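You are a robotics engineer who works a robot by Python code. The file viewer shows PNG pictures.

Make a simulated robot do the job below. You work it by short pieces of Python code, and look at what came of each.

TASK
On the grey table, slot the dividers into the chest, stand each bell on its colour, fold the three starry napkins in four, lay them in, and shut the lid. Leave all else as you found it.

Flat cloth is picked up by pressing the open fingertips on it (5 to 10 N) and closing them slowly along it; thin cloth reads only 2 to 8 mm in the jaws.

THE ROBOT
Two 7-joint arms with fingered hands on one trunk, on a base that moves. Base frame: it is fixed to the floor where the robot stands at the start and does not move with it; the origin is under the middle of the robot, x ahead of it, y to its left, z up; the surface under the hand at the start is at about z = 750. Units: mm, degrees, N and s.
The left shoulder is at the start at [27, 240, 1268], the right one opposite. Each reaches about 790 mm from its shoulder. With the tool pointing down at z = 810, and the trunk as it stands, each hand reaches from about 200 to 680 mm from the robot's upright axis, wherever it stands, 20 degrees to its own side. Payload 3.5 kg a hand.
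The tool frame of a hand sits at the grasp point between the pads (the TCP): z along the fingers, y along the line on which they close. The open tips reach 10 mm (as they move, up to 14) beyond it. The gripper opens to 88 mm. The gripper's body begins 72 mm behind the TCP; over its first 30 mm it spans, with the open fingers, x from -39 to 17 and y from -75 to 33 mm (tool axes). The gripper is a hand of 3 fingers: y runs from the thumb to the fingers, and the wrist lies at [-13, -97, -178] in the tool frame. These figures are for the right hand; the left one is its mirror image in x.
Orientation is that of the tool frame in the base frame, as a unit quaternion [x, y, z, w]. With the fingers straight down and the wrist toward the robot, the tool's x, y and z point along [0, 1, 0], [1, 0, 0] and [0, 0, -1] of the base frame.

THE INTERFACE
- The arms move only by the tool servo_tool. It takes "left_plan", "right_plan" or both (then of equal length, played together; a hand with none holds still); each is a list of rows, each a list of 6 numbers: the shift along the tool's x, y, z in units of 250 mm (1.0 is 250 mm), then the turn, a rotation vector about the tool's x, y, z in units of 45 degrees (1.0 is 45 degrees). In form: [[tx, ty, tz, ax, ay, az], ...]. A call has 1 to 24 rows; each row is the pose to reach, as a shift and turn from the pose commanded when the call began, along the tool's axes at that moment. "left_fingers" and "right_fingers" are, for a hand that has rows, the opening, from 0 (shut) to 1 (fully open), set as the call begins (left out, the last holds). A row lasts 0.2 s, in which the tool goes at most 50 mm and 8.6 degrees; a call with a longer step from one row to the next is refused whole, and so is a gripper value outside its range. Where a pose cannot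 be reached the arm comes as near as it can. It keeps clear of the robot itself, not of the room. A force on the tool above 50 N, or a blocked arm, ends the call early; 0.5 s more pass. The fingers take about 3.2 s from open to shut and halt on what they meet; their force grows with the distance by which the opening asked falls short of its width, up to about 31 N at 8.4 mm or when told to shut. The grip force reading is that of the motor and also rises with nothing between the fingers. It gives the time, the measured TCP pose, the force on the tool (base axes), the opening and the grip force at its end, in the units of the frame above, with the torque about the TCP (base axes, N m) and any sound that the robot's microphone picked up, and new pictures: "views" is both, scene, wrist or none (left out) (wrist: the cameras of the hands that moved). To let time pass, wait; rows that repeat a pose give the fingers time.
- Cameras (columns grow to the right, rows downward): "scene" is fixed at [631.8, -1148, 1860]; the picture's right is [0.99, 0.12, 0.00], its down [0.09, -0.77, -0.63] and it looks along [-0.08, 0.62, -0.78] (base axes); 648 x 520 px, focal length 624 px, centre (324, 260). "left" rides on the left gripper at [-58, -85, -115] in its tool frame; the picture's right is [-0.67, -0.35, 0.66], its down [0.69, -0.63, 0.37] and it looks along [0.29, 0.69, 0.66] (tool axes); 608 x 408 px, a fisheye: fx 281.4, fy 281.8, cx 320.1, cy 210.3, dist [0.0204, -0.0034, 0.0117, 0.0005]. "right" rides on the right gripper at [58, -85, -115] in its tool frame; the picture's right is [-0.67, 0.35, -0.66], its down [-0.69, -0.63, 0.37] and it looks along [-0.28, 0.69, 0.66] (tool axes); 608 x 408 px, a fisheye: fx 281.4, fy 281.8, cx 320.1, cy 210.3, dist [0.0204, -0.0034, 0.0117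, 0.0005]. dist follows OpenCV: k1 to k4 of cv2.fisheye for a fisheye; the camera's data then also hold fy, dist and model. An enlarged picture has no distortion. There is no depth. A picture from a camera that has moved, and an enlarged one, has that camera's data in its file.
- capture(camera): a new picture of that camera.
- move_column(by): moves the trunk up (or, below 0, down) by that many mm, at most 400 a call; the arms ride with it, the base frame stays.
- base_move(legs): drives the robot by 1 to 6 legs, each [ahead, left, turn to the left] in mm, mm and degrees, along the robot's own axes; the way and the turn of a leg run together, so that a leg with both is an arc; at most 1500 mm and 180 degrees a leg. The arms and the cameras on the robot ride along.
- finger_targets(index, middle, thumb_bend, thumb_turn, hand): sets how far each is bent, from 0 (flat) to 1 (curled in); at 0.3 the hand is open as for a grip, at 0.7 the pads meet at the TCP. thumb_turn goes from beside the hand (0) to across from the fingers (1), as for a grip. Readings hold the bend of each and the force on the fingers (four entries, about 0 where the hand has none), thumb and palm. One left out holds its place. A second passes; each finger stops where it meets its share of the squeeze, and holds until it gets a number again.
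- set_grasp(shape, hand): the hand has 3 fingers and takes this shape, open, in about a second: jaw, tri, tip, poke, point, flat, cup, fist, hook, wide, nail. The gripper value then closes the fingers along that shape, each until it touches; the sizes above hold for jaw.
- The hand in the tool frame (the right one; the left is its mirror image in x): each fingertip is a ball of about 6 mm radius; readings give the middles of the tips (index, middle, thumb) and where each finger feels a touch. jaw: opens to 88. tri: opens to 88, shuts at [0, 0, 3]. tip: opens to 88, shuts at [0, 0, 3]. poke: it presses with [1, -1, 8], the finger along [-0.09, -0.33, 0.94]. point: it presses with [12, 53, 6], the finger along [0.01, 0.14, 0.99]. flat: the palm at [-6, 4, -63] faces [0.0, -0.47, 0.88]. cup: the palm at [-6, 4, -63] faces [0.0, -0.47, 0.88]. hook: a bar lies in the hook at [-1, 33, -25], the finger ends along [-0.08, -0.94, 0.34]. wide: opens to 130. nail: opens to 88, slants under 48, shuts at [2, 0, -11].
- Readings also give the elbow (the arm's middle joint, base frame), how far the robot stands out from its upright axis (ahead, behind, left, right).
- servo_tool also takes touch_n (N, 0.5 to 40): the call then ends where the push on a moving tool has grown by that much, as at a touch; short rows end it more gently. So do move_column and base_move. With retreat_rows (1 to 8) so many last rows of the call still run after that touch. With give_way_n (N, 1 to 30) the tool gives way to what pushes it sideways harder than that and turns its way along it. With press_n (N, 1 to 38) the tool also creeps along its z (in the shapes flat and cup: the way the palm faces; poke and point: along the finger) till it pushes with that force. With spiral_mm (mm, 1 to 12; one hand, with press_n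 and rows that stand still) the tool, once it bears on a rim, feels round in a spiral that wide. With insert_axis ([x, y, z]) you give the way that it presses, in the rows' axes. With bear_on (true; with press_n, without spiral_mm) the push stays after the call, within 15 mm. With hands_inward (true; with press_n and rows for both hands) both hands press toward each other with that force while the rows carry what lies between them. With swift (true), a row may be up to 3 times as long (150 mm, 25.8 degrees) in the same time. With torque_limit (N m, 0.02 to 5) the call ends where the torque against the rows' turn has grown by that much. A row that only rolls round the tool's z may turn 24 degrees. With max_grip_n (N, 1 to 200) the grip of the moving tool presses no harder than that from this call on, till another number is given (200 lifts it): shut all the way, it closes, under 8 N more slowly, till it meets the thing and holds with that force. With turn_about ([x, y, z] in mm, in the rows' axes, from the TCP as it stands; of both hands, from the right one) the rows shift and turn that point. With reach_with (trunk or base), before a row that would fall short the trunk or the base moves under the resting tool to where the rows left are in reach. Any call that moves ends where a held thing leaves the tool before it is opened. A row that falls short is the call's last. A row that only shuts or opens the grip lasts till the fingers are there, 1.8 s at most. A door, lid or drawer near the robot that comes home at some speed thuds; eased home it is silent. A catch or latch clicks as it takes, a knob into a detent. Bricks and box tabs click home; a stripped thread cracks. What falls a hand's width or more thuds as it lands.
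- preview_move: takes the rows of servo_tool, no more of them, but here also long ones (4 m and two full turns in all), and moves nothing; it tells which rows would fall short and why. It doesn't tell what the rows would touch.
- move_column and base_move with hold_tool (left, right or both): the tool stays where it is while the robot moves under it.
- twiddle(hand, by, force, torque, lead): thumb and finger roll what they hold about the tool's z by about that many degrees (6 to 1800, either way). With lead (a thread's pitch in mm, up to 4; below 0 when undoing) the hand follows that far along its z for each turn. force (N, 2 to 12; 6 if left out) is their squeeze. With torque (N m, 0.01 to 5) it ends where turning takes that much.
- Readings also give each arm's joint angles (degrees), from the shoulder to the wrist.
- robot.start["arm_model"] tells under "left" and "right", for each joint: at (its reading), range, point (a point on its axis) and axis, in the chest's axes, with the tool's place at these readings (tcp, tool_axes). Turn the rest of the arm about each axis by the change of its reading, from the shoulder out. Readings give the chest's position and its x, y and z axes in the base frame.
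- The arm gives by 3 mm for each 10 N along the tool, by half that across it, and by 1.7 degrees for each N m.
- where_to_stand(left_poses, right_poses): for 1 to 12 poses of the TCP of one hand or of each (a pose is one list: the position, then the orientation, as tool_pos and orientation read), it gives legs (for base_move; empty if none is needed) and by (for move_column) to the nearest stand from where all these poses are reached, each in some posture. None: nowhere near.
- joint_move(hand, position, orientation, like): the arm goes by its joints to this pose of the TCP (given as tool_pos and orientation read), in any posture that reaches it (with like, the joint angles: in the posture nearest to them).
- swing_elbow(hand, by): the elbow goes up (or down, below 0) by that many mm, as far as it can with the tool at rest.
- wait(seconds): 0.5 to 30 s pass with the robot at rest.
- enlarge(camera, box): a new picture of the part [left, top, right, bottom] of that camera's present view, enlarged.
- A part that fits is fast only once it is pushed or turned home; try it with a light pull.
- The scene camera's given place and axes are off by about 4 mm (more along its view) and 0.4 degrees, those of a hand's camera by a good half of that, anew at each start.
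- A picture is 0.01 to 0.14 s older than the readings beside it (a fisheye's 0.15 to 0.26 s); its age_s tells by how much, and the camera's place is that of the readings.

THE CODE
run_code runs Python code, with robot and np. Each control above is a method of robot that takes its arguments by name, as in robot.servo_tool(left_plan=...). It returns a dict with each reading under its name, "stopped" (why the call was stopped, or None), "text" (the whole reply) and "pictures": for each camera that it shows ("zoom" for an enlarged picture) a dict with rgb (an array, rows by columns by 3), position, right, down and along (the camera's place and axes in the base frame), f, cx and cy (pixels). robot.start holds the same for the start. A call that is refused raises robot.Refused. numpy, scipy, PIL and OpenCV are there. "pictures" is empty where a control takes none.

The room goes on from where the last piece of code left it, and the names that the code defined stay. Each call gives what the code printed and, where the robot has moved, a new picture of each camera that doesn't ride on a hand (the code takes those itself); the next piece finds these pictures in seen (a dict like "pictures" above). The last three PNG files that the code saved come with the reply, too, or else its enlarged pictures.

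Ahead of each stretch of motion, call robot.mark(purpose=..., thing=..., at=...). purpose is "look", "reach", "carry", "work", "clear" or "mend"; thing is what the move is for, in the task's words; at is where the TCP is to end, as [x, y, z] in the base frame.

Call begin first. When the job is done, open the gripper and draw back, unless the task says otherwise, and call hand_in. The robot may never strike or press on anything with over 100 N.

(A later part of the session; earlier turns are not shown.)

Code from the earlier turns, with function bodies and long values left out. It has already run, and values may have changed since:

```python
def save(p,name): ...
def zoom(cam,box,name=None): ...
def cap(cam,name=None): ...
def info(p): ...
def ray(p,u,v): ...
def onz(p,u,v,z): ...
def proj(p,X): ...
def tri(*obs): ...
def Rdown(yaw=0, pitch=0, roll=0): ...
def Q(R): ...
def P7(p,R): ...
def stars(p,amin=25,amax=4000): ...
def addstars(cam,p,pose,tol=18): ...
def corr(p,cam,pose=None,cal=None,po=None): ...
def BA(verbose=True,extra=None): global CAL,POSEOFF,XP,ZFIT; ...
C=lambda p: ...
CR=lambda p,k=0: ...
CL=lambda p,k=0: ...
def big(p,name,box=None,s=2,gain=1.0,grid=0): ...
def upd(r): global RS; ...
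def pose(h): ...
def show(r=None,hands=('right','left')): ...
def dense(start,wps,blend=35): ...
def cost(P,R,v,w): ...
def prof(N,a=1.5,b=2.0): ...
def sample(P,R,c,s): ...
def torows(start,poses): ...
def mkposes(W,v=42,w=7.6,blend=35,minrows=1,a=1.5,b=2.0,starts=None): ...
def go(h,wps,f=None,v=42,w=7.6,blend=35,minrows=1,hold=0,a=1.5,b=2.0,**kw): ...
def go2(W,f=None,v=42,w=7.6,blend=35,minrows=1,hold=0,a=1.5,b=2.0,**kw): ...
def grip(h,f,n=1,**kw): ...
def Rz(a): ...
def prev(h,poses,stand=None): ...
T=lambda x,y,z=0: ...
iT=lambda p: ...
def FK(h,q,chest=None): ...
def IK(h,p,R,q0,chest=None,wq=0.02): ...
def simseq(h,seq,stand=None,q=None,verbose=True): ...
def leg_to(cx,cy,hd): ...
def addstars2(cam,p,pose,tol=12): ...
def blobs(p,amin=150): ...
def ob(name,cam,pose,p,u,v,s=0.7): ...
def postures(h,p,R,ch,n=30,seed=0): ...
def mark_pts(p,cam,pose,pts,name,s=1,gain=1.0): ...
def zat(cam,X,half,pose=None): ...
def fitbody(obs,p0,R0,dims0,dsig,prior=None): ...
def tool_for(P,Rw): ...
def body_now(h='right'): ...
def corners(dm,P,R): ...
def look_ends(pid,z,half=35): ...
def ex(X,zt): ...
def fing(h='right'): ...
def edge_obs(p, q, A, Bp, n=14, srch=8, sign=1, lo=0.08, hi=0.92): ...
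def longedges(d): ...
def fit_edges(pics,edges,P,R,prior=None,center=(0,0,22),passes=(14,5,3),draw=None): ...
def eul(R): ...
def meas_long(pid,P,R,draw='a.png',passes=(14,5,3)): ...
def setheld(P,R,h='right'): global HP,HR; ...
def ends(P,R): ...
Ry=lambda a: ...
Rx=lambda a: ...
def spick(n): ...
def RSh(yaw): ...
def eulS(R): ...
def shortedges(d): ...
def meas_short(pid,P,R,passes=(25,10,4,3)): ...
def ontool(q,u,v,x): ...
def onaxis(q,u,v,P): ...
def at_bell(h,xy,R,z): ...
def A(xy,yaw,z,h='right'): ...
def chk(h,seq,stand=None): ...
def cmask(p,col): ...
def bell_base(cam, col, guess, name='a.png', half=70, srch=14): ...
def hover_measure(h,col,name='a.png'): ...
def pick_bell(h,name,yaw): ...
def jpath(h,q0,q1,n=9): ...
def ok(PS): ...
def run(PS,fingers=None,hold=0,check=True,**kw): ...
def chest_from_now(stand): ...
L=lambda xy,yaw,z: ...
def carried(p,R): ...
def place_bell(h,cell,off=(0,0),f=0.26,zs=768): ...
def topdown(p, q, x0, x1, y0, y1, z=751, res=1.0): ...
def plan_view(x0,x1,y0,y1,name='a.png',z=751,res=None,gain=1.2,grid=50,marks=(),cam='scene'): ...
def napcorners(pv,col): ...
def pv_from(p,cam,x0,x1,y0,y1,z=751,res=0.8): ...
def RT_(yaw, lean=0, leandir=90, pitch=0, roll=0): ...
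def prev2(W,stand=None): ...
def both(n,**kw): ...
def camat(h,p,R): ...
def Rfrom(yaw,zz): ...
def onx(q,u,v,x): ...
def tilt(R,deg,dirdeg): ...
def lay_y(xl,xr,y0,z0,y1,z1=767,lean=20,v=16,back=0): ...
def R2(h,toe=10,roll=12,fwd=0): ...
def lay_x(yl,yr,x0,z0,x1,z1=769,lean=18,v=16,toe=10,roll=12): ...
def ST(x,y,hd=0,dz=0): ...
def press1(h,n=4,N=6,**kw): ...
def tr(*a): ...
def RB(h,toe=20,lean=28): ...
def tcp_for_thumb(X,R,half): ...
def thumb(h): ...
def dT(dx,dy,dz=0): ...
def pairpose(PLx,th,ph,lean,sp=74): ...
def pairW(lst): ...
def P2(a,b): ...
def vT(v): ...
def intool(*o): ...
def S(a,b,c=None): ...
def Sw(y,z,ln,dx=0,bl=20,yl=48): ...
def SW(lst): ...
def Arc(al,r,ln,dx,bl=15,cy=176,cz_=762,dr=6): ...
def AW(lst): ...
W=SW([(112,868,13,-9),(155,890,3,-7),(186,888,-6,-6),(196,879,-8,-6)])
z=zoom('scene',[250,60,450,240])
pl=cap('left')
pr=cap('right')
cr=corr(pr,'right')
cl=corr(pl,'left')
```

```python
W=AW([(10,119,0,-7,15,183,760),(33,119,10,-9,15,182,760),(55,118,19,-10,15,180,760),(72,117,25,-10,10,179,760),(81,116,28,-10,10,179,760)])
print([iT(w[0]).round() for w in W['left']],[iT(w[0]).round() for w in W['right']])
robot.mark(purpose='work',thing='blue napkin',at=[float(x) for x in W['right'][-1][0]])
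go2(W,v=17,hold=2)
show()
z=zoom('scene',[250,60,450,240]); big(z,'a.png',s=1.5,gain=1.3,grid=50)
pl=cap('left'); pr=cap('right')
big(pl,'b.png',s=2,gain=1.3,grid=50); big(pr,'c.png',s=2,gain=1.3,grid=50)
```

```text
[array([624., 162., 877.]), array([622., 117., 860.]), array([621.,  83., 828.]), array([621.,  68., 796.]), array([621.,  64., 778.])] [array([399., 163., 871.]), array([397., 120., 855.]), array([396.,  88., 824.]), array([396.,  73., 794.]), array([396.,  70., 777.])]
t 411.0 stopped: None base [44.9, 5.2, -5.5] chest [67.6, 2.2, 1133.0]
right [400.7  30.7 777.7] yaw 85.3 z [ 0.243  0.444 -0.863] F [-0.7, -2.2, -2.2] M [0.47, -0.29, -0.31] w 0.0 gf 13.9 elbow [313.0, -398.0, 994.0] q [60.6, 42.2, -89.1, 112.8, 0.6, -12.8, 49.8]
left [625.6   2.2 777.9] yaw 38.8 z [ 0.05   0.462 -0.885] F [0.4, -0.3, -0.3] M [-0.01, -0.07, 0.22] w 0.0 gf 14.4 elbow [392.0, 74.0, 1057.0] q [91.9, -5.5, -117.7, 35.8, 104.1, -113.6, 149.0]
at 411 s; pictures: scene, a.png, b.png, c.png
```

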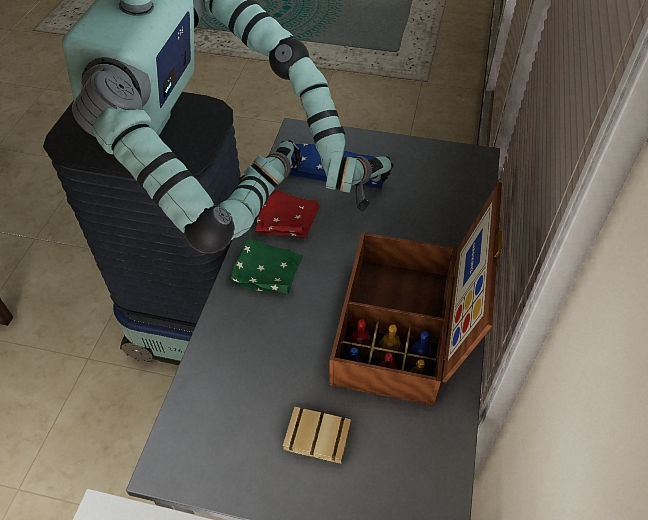

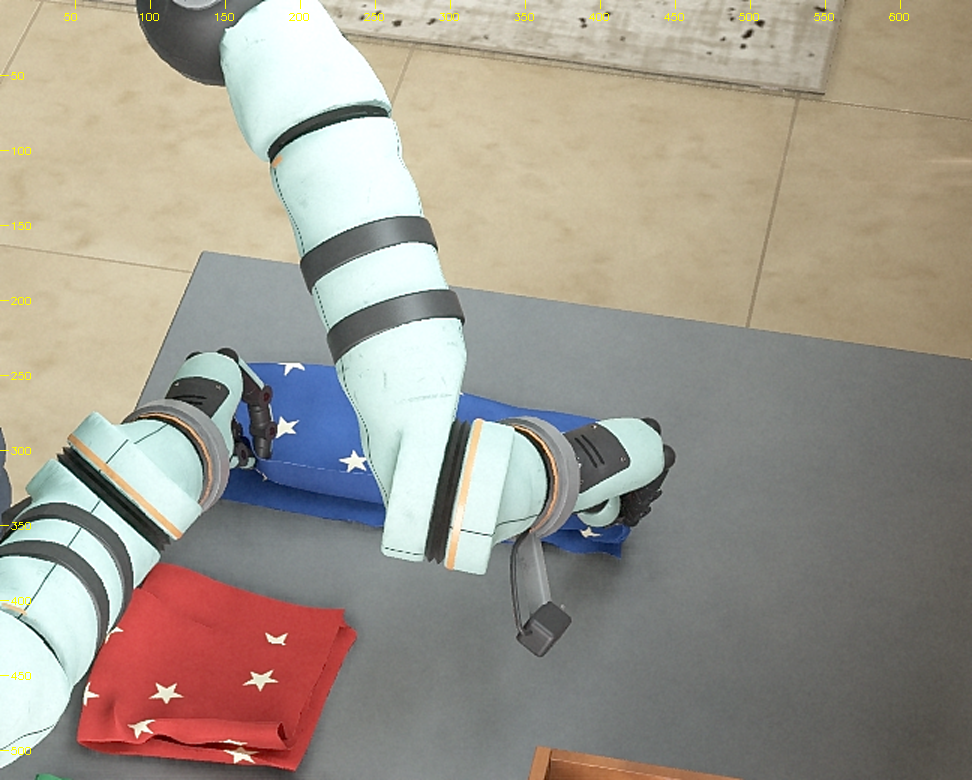

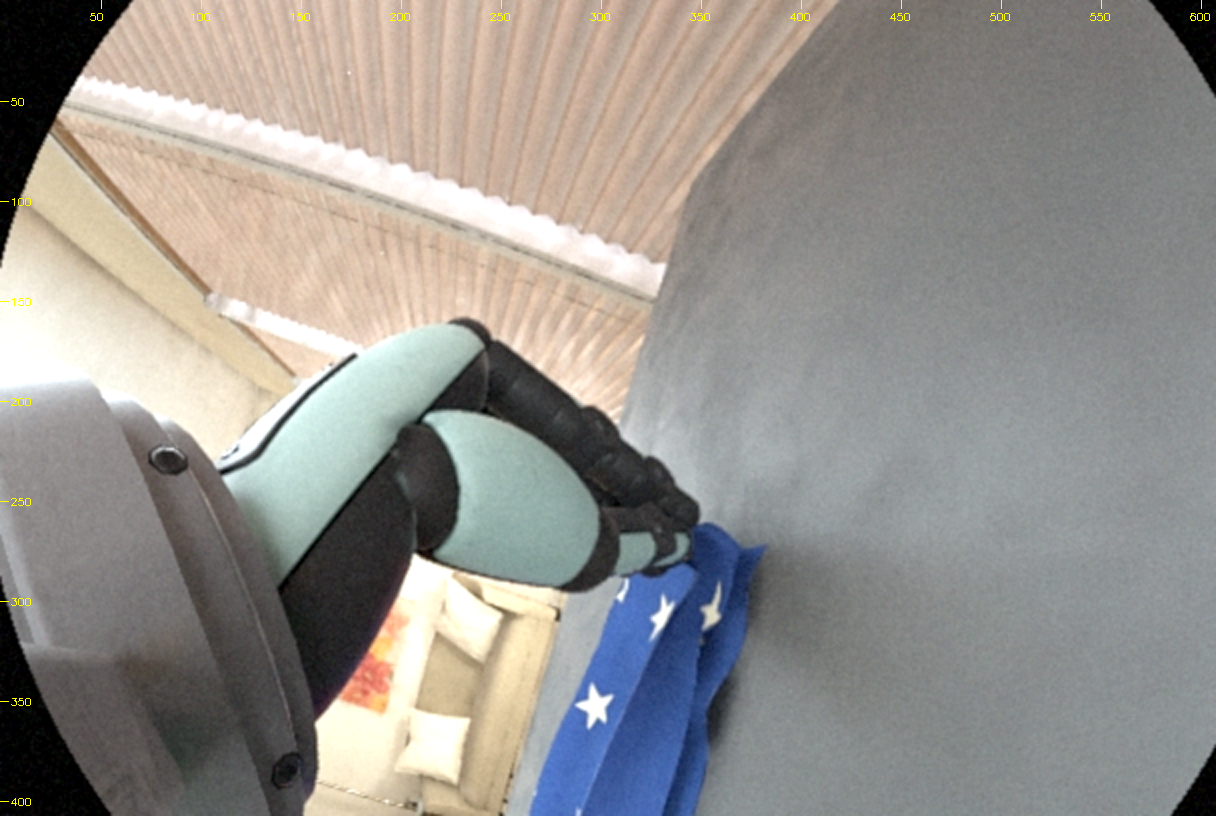

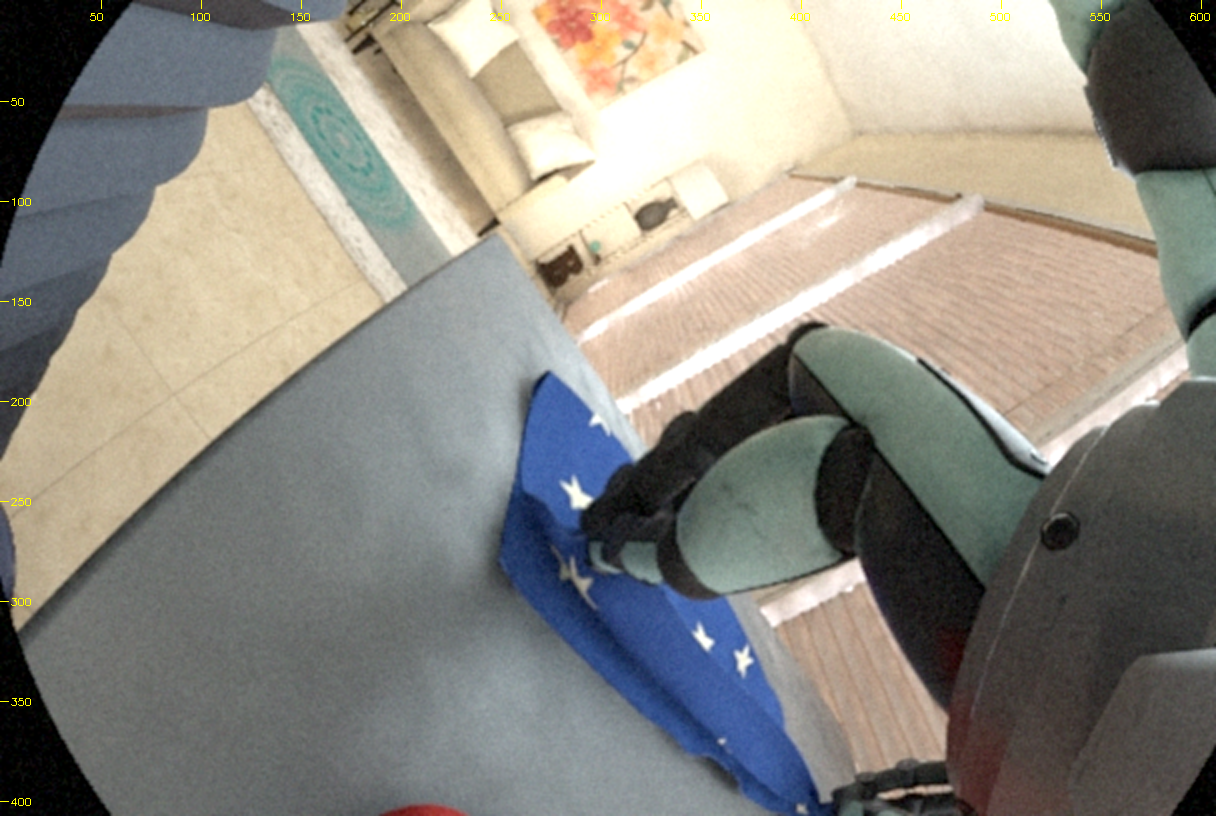

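```python
cz=corr(z,'scene'); cr=corr(pr,'right'); cl=corr(pl,'left'); f=1/1.5
print('near r3,r4',S((292,368),(299,210)),S((286,427),(287,246)),'col2 r4.5',S((353,461),(352,318)))
print('near bottom corner',iT(onz(cr,250,280,752)).round(),'loop',iT(onz(cr,274,185,760)).round())
print('far r5',S((589,533),(355,305),cl),tr((cl,355,305),(cr,401,404)),'far corner',S((621,557),(383,273),cl))
zl=zoom('left',[270,220,430,400]); big(zl,'b.png',s=1.5,gain=1.4,grid=50)
zr=zoom('right',[230,170,430,400]); big(zr,'c.png',s=1.5,gain=1.5,grid=50)
print(iT(pose('left')[0]),iT(pose('right')[0]))
```

```text
near r3,r4 (array([402., 162., 765.]), [0.8, 0.8]) (array([408., 124., 751.]), [1.0, 1.0]) col2 r4.5 (array([460.,  81., 772.]), [0.8, 0.8])
near bottom corner [379.  57. 752.] loop [372. 165. 760.]
far r5 (array([605.,  61., 762.]), [1.2, 1.2]) (array([603.,  68., 757.]), [1.1, 1.1]) far corner (array([625.,  57., 751.]), [1.3, 1.3])
[622.232  64.867 777.9  ] [395.608  70.691 777.7  ]
at 411 s; pictures: b.png, c.png
```

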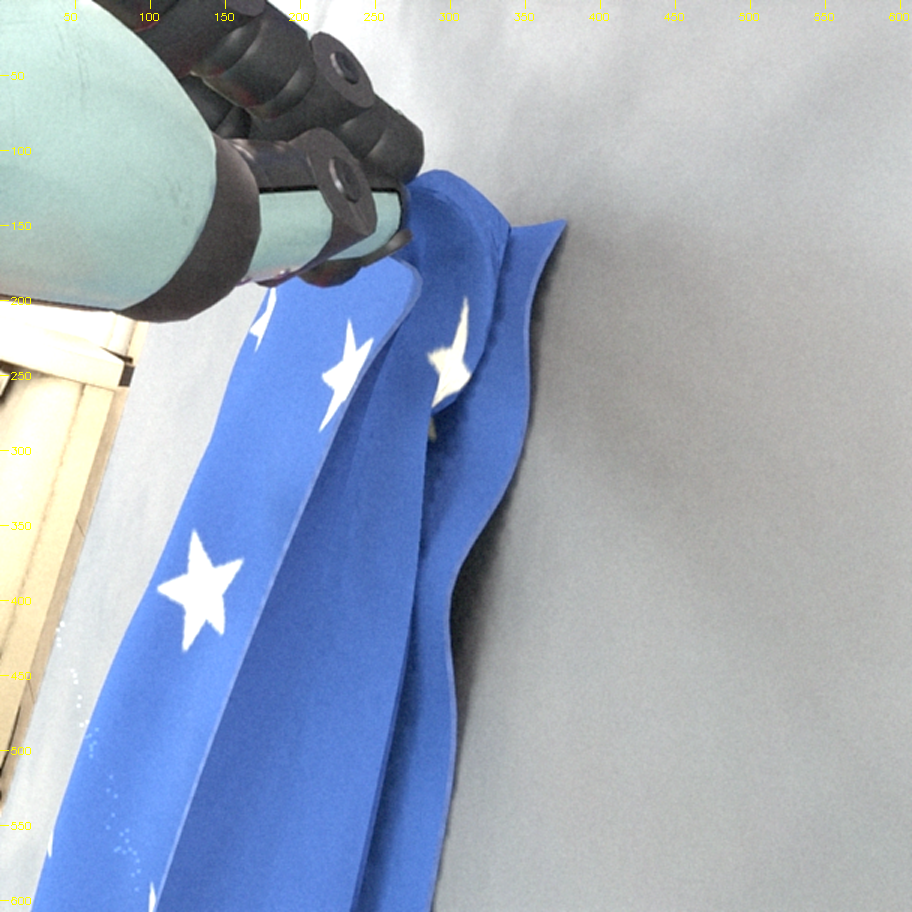

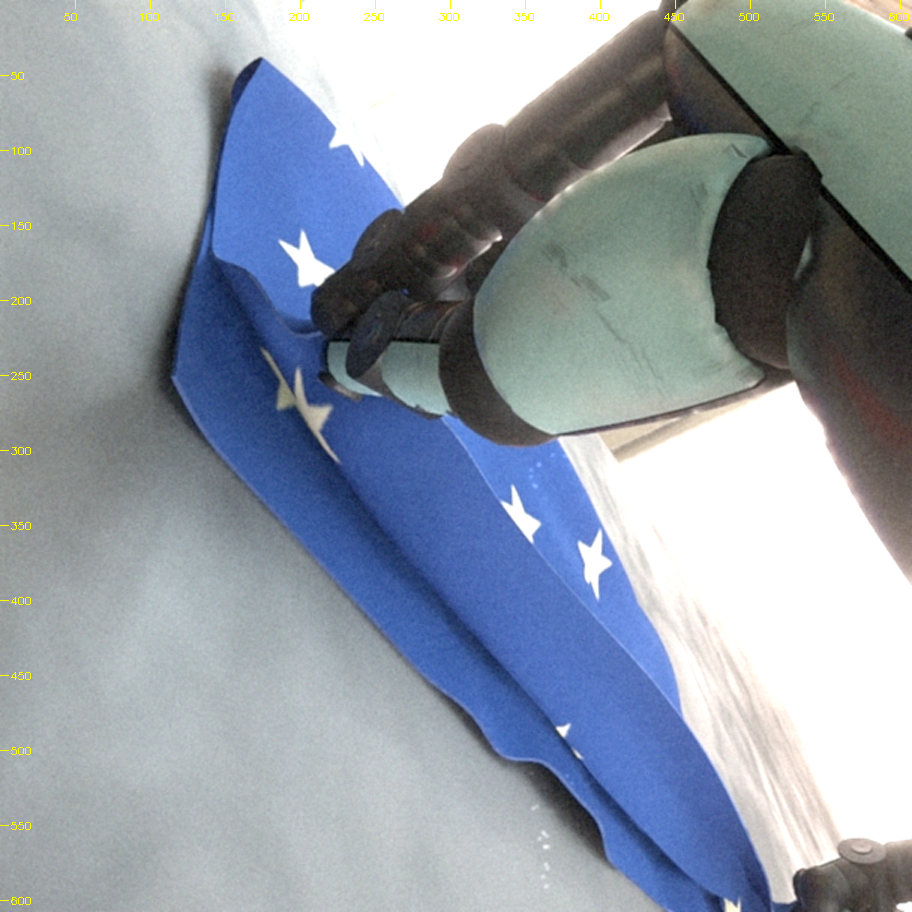

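```python
def RLf(ln): return RT_(48,ln,-90)
def RRf(ln,b=13): return tilt(RT_(85,ln,-90),b,180)
W={'left':[(T(624,44,770),RLf(27))],'right':[(T(394,54,770),RRf(27))]}
robot.mark(purpose='work',thing='blue napkin',at=[float(x) for x in W['right'][-1][0]])
go2(W,v=12)
W={'left':[(T(627,26,771),RLf(12))],'right':[(T(393,36,771),RRf(12))]}
robot.mark(purpose='clear',thing='blue napkin',at=[float(x) for x in W['right'][-1][0]])
go2(W,f={'left':0.33,'right':0.33},v=8,minrows=6)
W={'left':[(T(632,14,800),RLf(8),15),(T(600,70,860),RT_(25,5,180),30),(T(520,175,860),R2('left',11,13,0))],
   'right':[(T(392,22,800),RRf(8),15),(T(410,20,850),RT_(60,8,-90),30),(T(500,50,860),R2('right',11,13,0))]}
robot.mark(purpose='reach',thing='blue napkin',at=[float(x) for x in W['right'][-1][0]])
go2(W,f={'left':0.5,'right':0.5},v=30,hold=2)
show()
plan_view(330,700,-40,260,'a.png',gain=1.3)
pl=cap('left'); pr=cap('right')
big(pl,'b.png',s=2,gain=1.3,grid=50); big(pr,'c.png',s=2,gain=1.3,grid=50)
```

```text
Traceback (most recent call last):
  File "code199", line 5, in <module>
    go2(W,v=12)
    ~~~^^^^^^^^
  File "code12", line 62, in go2
    return run(mkposes(W,v,w,blend,minrows,a,b),f,hold,**kw)
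  File "code72", line 8, in run
    if check: ok(PS)
              ~~^^^^
  File "code72", line 5, in ok
    if 'every row is in reach' not in t: raise RuntimeError(t)
                                         ^^^^^^^^^^^^^^^^^^^^^
RuntimeError: left hand would fall short: row 3, 4 (row 3: the arm would meet the robot's body; short by 5.0 mm and 0.0 degrees; the last pose is in reach with the trunk moved by -100.0 mm; with reach_with the robot looks for a place from which the rows are in reach)
left fingertips at the last pose, as now bent (base frame): [[630.0, -19.0, 766.0], [617.0, -14.0, 769.0], [623.0, -18.0, 768.0]]
right fingertips at the last pose, as now bent (base frame): [[393.0, 15.0, 767.0], [408.0, 12.0, 768.0], [400.0, 10.0, 765.0]]
at 411 s; pictures: scene
```

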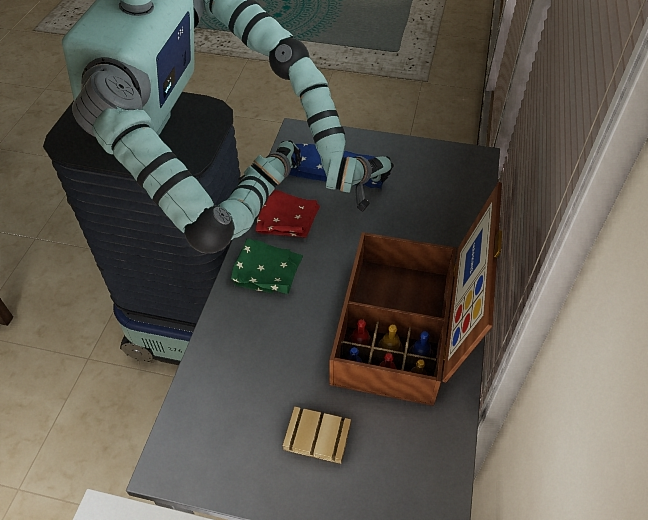

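```python
W={'left':[(T(624,44,769),RT_(44,19,-90))],'right':[(T(394,54,770),RRf(27))]}
robot.mark(purpose='work',thing='blue napkin',at=[float(x) for x in W['right'][-1][0]])
go2(W,v=12)
W={'left':[(T(627,27,770),RT_(42,7,-90))],'right':[(T(393,36,771),RRf(12))]}
robot.mark(purpose='clear',thing='blue napkin',at=[float(x) for x in W['right'][-1][0]])
go2(W,f={'left':0.33,'right':0.33},v=8,minrows=6)
W={'left':[(T(632,16,800),RT_(40,4,-90),15),(T(600,80,860),RT_(20,5,150),30),(T(520,175,860),R2('left',11,13,0))],
   'right':[(T(392,22,800),RRf(8),15),(T(410,20,850),RT_(60,8,-90),30),(T(500,50,860),R2('right',11,13,0))]}
robot.mark(purpose='reach',thing='blue napkin',at=[float(x) for x in W['right'][-1][0]])
go2(W,f={'left':0.5,'right':0.5},v=30,hold=2)
show()
plan_view(330,700,-40,260,'a.png',gain=1.3)
pl=cap('left'); pr=cap('right')
big(pl,'b.png',s=2,gain=1.3,grid=50); big(pr,'c.png',s=2,gain=1.3,grid=50)
```

```text
t 417.8 stopped: None base [44.9, 5.2, -5.5] chest [67.3, 4.0, 1134.1]
right [502.4  -0.8 860.8] yaw 5.4 z [ 0.02   0.223 -0.975] F [-1.2, -2.2, -1.6] M [0.37, -0.35, 0.09] w 43.6 gf 0.1 elbow [380.0, -342.0, 1091.0] q [83.9, 36.5, -85.0, 115.2, 56.9, -82.0, 125.8]
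left [535.3 122.5 858.9] yaw -16.5 z [-0.025 -0.227 -0.974] F [-0.4, 0.7, 0.0] M [-0.04, -0.19, -0.05] w 42.6 gf 0.1 elbow [371.0, 432.0, 1182.0] q [92.0, 72.7, -106.1, 125.1, 41.1, -44.9, 112.5]
at 418 s; pictures: scene, a.png, b.png, c.png
```

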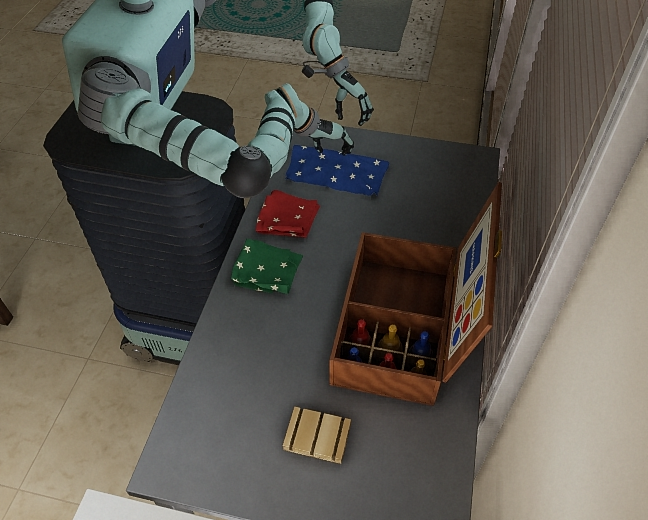

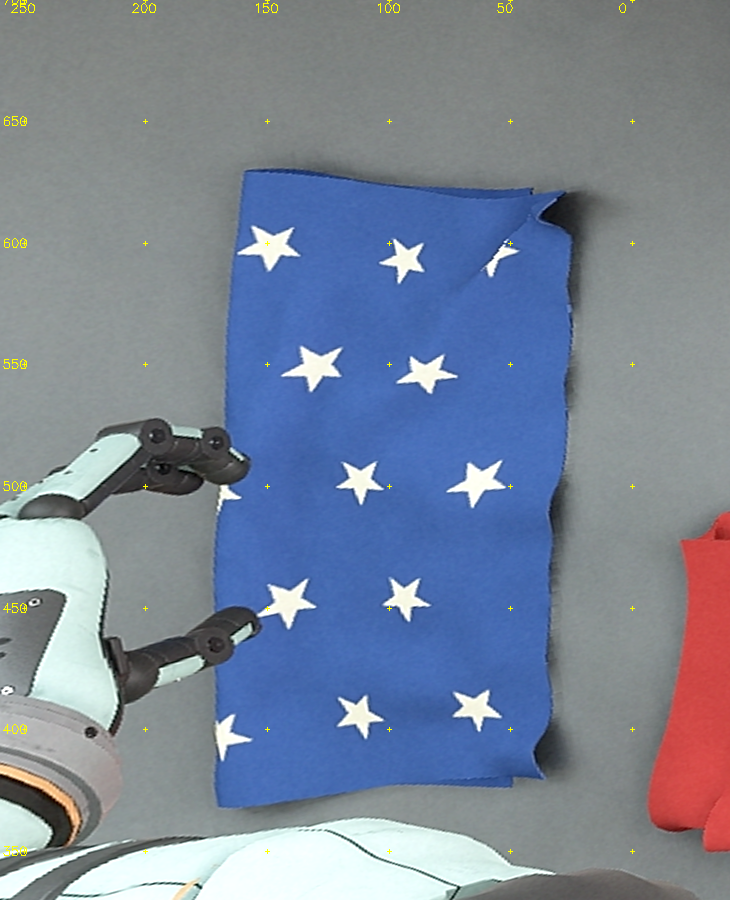

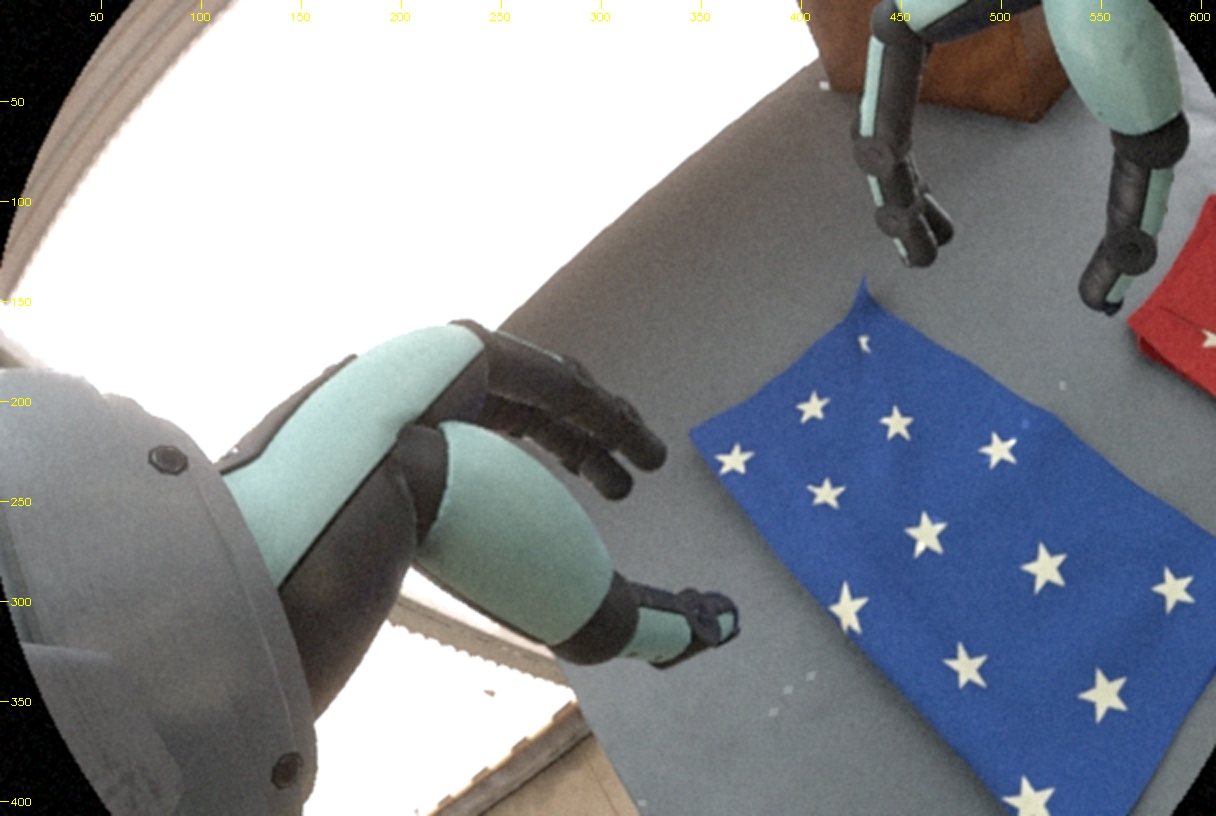

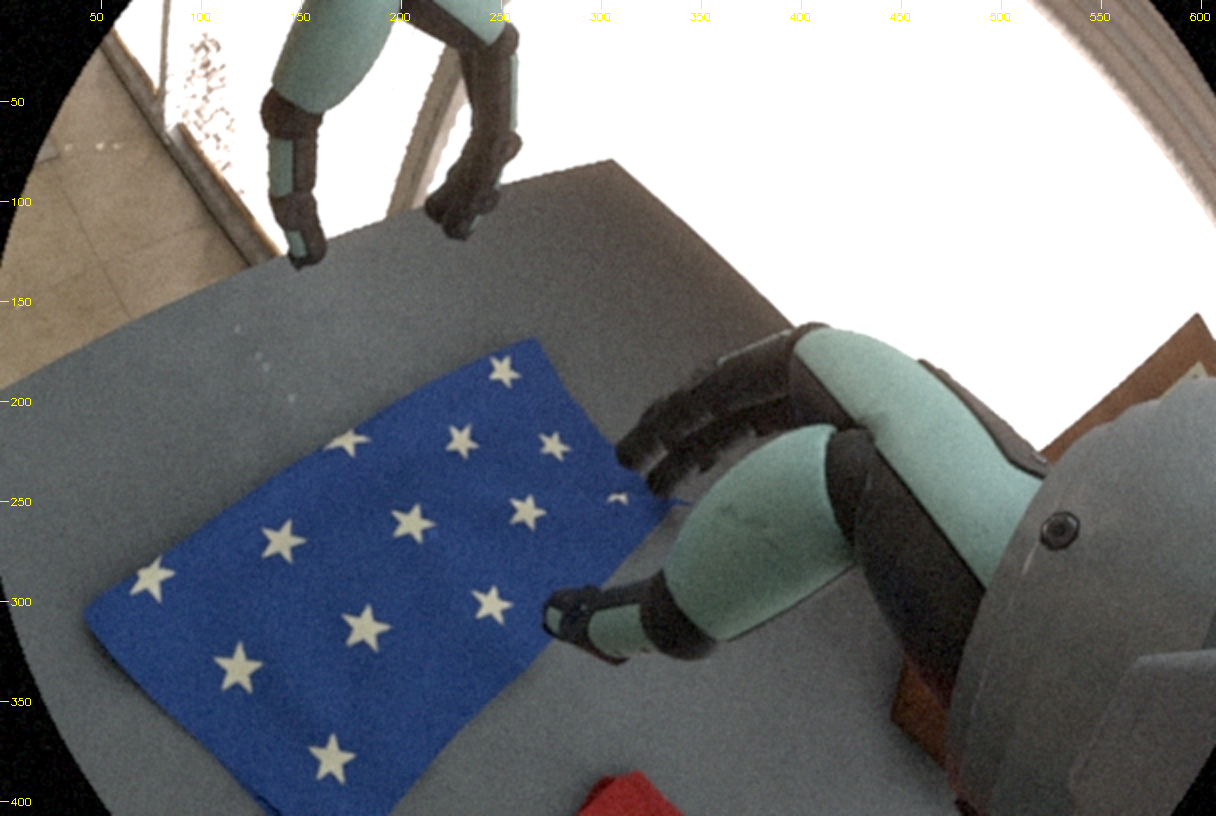

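```python
RL=R2('left',11,13,0); RR=R2('right',11,13,0)
pL=T(507,143,766); pR=T(509.5,69,765)
robot.mark(purpose='reach',thing='blue napkin',at=[float(x) for x in pR])
go2({'left':[(pL+dT(0,3,30),RL,12),(pL,RL)],'right':[(pR+dT(0,-3,30),RR,12),(pR,RR)]},v=24,hold=1)
both(5,press_n=6.3)
show()
z=zoom('scene',[250,100,420,230]); big(z,'a.png',s=1.5,gain=1.3,grid=50)
pl=cap('left'); pr=cap('right')
big(pl,'b.png',box=[230,100,530,400],s=3,gain=1.3,grid=50); big(pr,'c.png',box=[110,100,410,400],s=3,gain=1.3,grid=50)
```

```text
t 420.9 stopped: None base [44.9, 5.2, -5.5] chest [65.9, 3.9, 1134.1]
right [513.7  18.6 761.8] yaw 5.0 z [ 0.02   0.219 -0.976] F [-1.1, -2.0, 6.7] M [0.2, -0.13, -0.11] w 43.8 gf 0.1 elbow [372.0, -309.0, 1027.0] q [74.9, 26.9, -90.2, 99.4, 42.6, -72.7, 123.6]
left [518.1  89.1 761.8] yaw -16.4 z [-0.027 -0.226 -0.974] F [0.5, 0.5, 5.4] M [0.18, 0.11, 0.21] w 42.8 gf 0.1 elbow [396.0, 399.0, 1098.0] q [76.9, 59.1, -103.3, 116.2, 25.9, -50.6, 123.6]
at 421 s; pictures: scene, a.png, b.png, c.png
```

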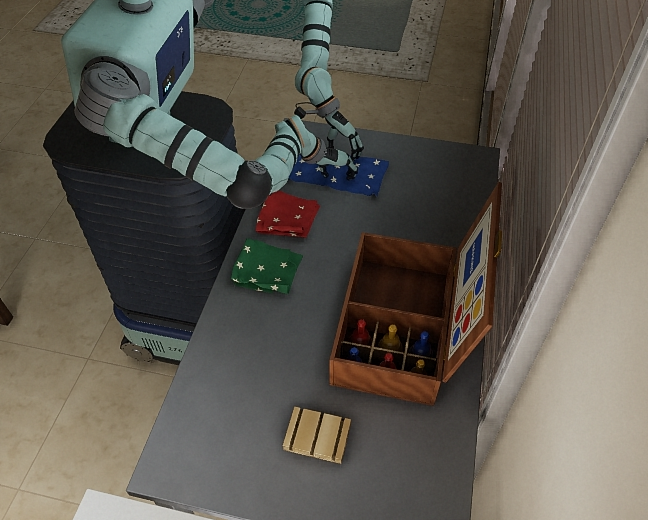

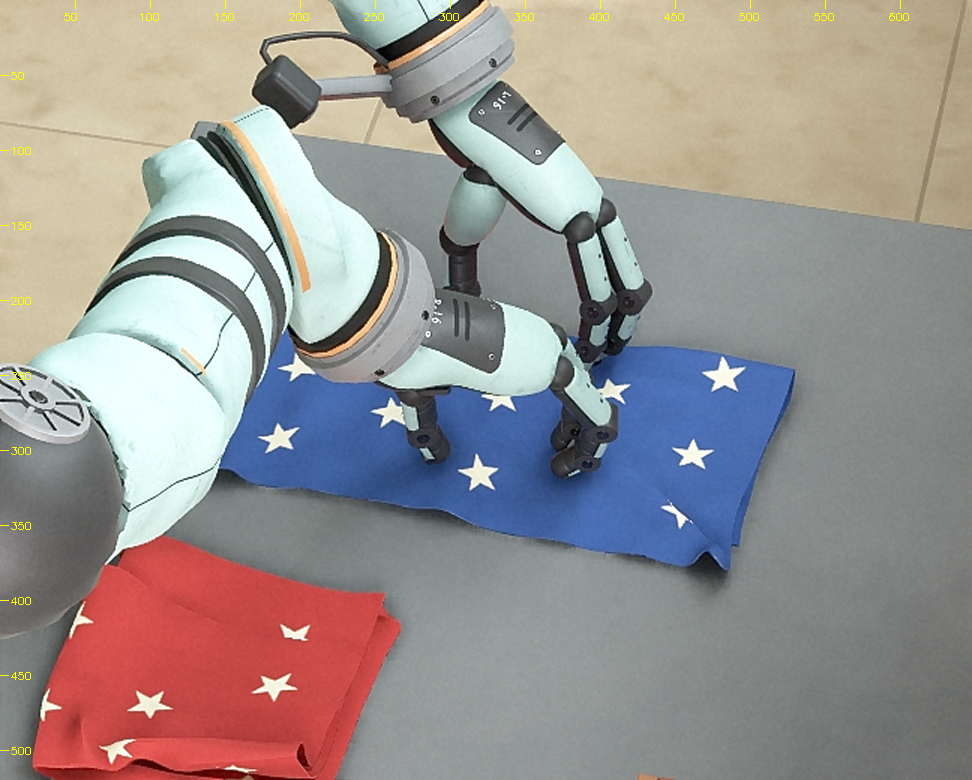

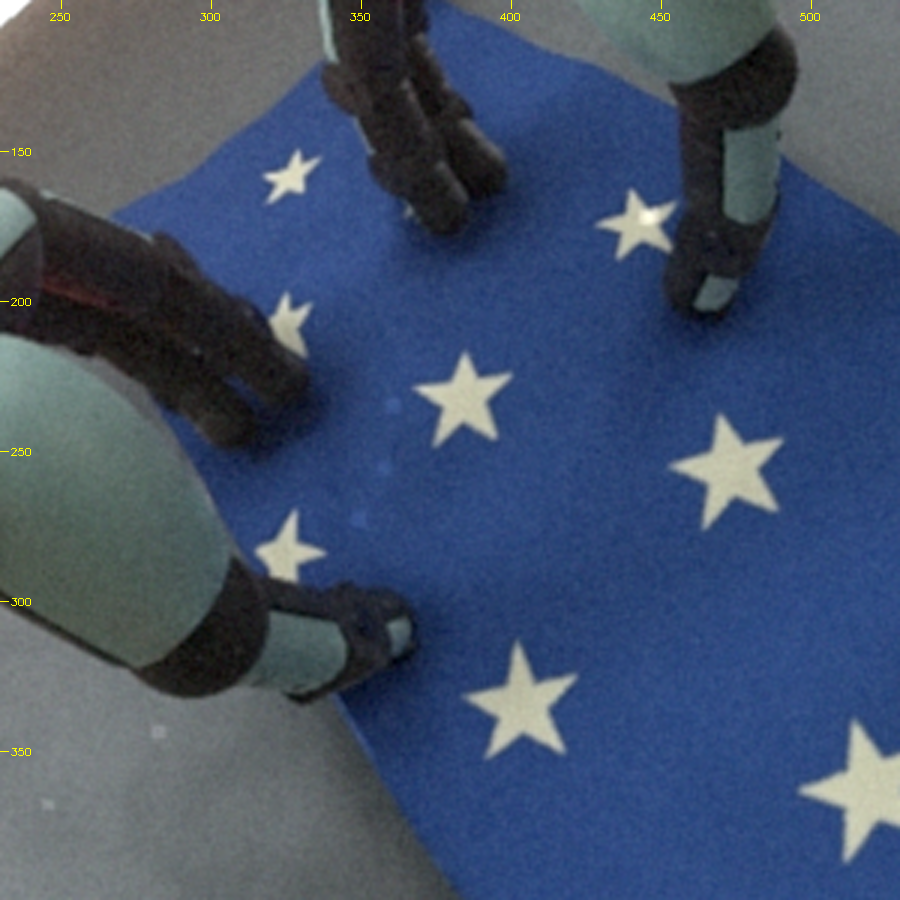

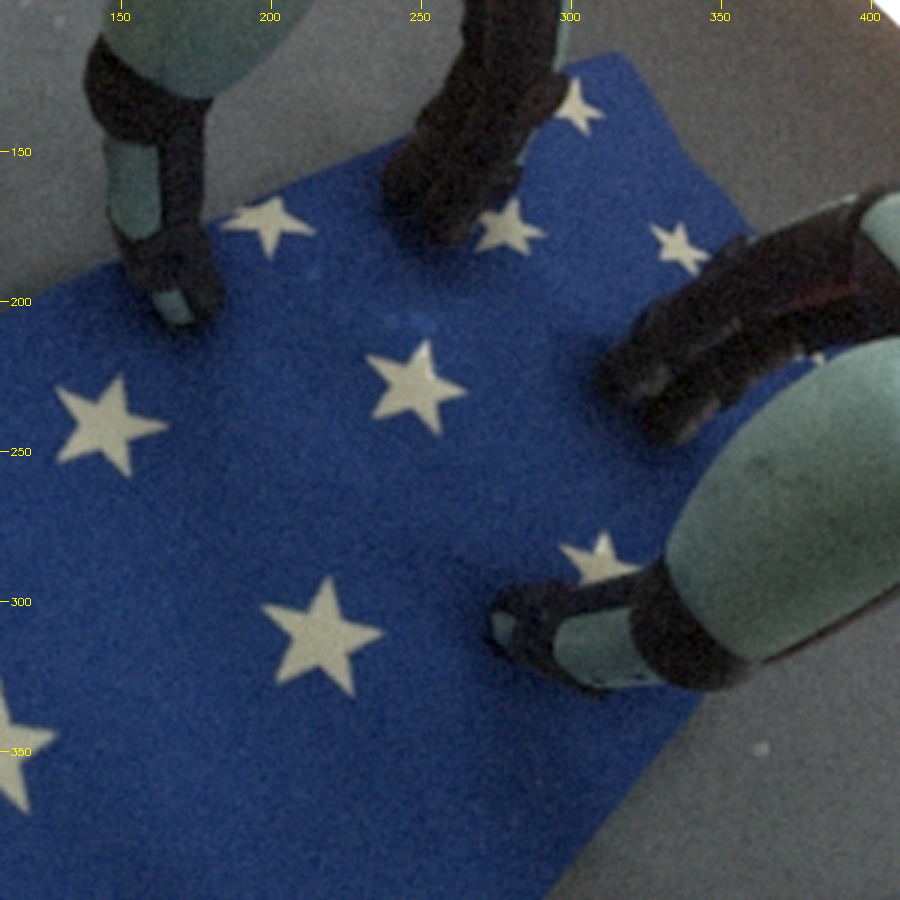

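```python
robot.mark(purpose='work',thing='blue napkin',at=[float(x) for x in pose('right')[0]])
both(8,press_n=6,left_fingers=0,right_fingers=0,max_grip_n=14)
show(); fing('left'); fing('right')
z=zoom('scene',[250,100,420,230]); big(z,'a.png',s=1.5,gain=1.3,grid=50)
pl=cap('left'); pr=cap('right')
big(pl,'b.png',box=[230,100,530,400],s=3,gain=1.3,grid=50); big(pr,'c.png',box=[110,100,410,400],s=3,gain=1.3,grid=50)
```

```text
t 425.0 stopped: None base [44.9, 5.2, -5.5] chest [65.6, 4.3, 1134.1]
right [513.5  19.4 761.7] yaw 5.0 z [ 0.021  0.22  -0.975] F [-1.4, -0.9, 5.0] M [0.52, -0.11, 0.07] w 0.0 gf 14.2 elbow [371.0, -309.0, 1026.0] q [74.8, 26.8, -90.1, 99.3, 42.3, -72.8, 123.7]
left [518.   88.8 761.4] yaw -16.5 z [-0.024 -0.228 -0.973] F [0.9, 0.1, 8.9] M [0.06, 0.2, 0.23] w 0.0 gf 14.2 elbow [396.0, 399.0, 1097.0] q [76.5, 59.0, -103.1, 116.2, 25.4, -50.8, 123.8]
425.0 [[-7.5, 1.9, 4.3], [7.9, 3.7, 2.0], [-0.8, -8.9, 3.3]] [0.0, 0.1, 0.0, 0.0, 0.1, 0.1] [None, None, [-2.6, -19.4, 10.4]] 14.2
425.0 [[5.0, 1.2, 3.1], [-9.1, 3.4, 1.8], [1.2, -10.3, 2.9]] [0.1, 0.1, 0.0, 0.0, 0.0, 0.1] [None, None, [2.9, -22.3, 10.5]] 14.2
at 425 s; pictures: scene, a.png, b.png, c.png
```

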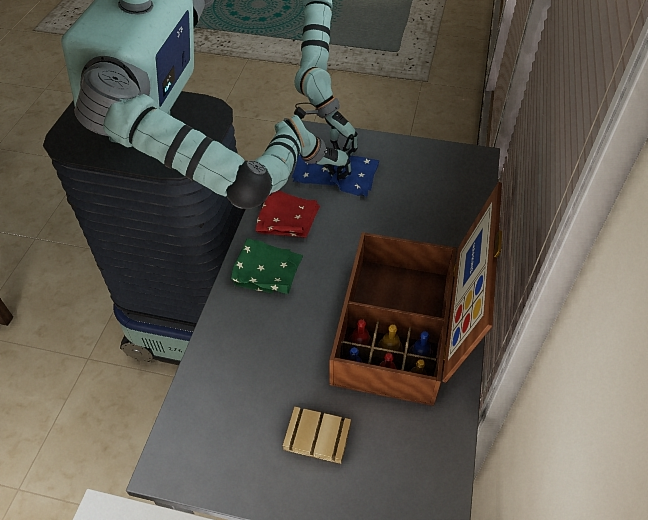

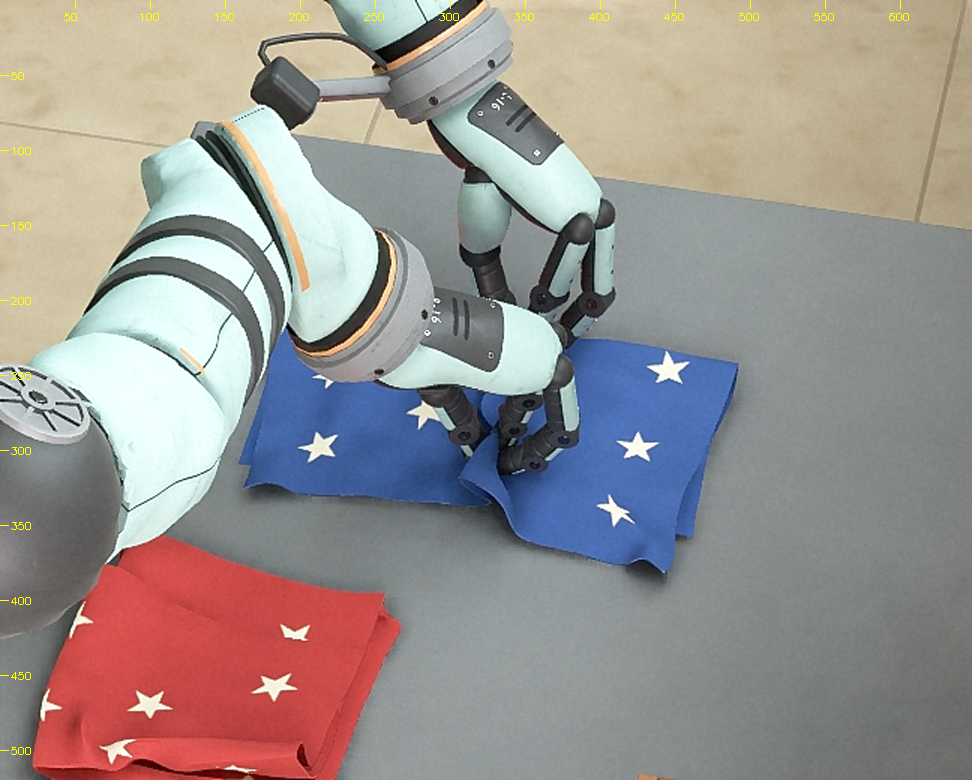

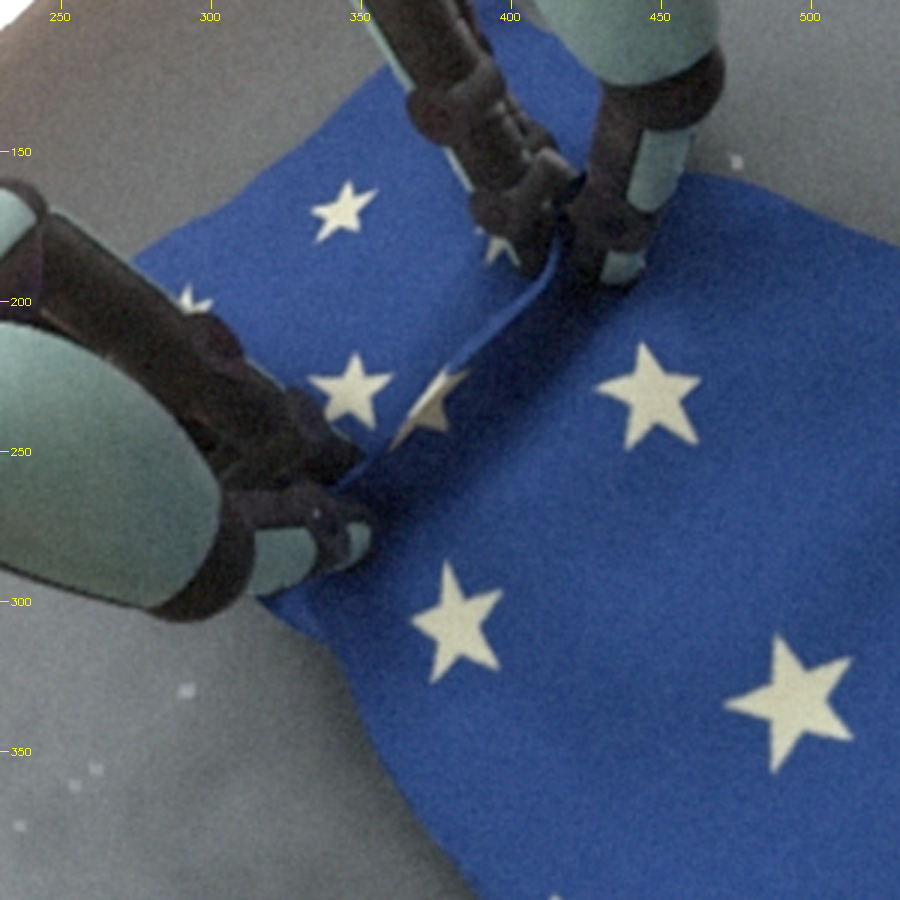

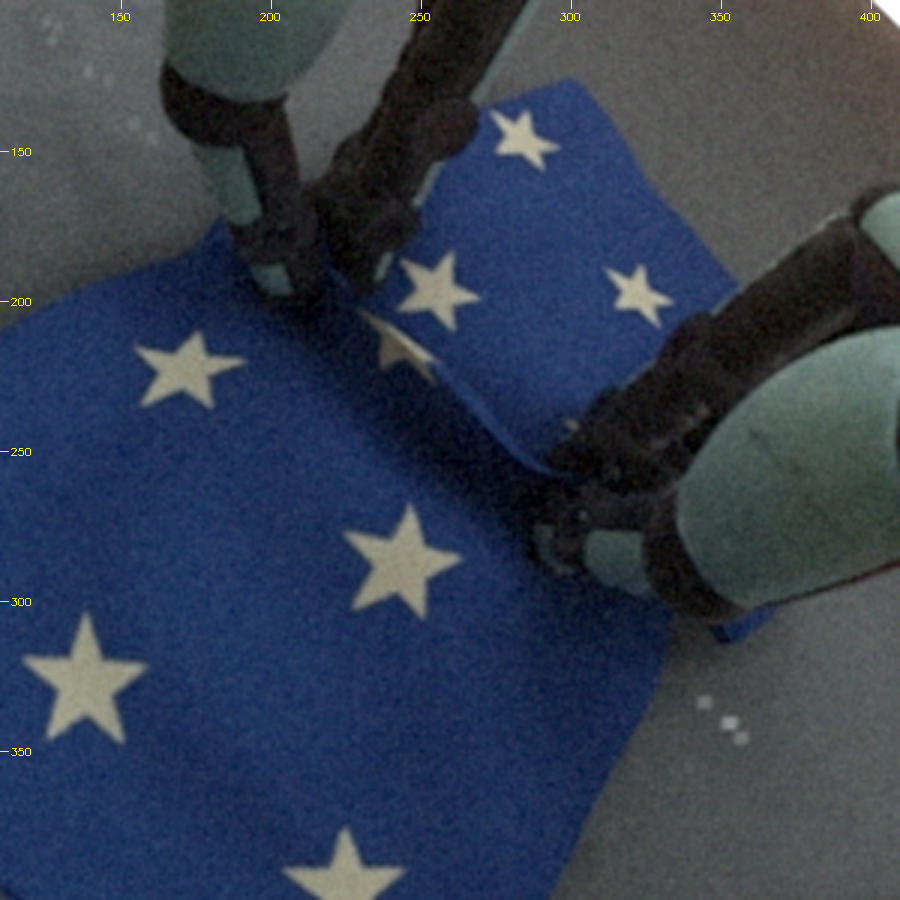

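```python
def PW(lst,sp=74,toe=11,roll=13):
    return {h:[(T(x,y+s*sp/2,z),R2(h,toe,roll,ln),b) for x,y,z,ln,b in lst] for h,s in (('left',1),('right',-1))}
W=PW([(508,106,830,0,15),(512,102,895,0,25),(600,30,915,0,40),(690,-58,900,0,0)])
robot.mark(purpose='work',thing='blue napkin',at=[float(x) for x in W['right'][-1][0]])
go2(W,v=22,hold=3)
show()
z=zoom('scene',[340,110,480,260]); big(z,'a.png',s=1.5,gain=1.3,grid=50)
pl=cap('left'); pr=cap('right')
big(pl,'b.png',s=2,gain=1.3,grid=50); big(pr,'c.png',s=2,gain=1.3,grid=50)
```

```text
t 429.7 stopped: None base [44.9, 5.2, -5.5] chest [68.4, 2.3, 1133.5]
right [ 676.3 -165.   897.8] yaw 4.8 z [ 0.026  0.229 -0.973] F [-1.5, 1.8, -0.1] M [0.36, -0.39, -0.07] w 0.0 gf 14.1 elbow [353.0, -403.0, 1124.0] q [84.7, 50.5, -78.9, 83.6, 77.3, -49.2, 70.0]
left [684.8 -92.1 897.4] yaw -16.5 z [-0.025 -0.219 -0.975] F [-0.3, -3.7, 0.1] M [-0.07, 0.13, -0.08] w 0.0 gf 14.5 elbow [449.0, 212.0, 1173.0] q [103.5, 28.7, -102.1, 69.7, 82.4, -41.1, 84.8]
at 430 s; pictures: scene, a.png, b.png, c.png
```

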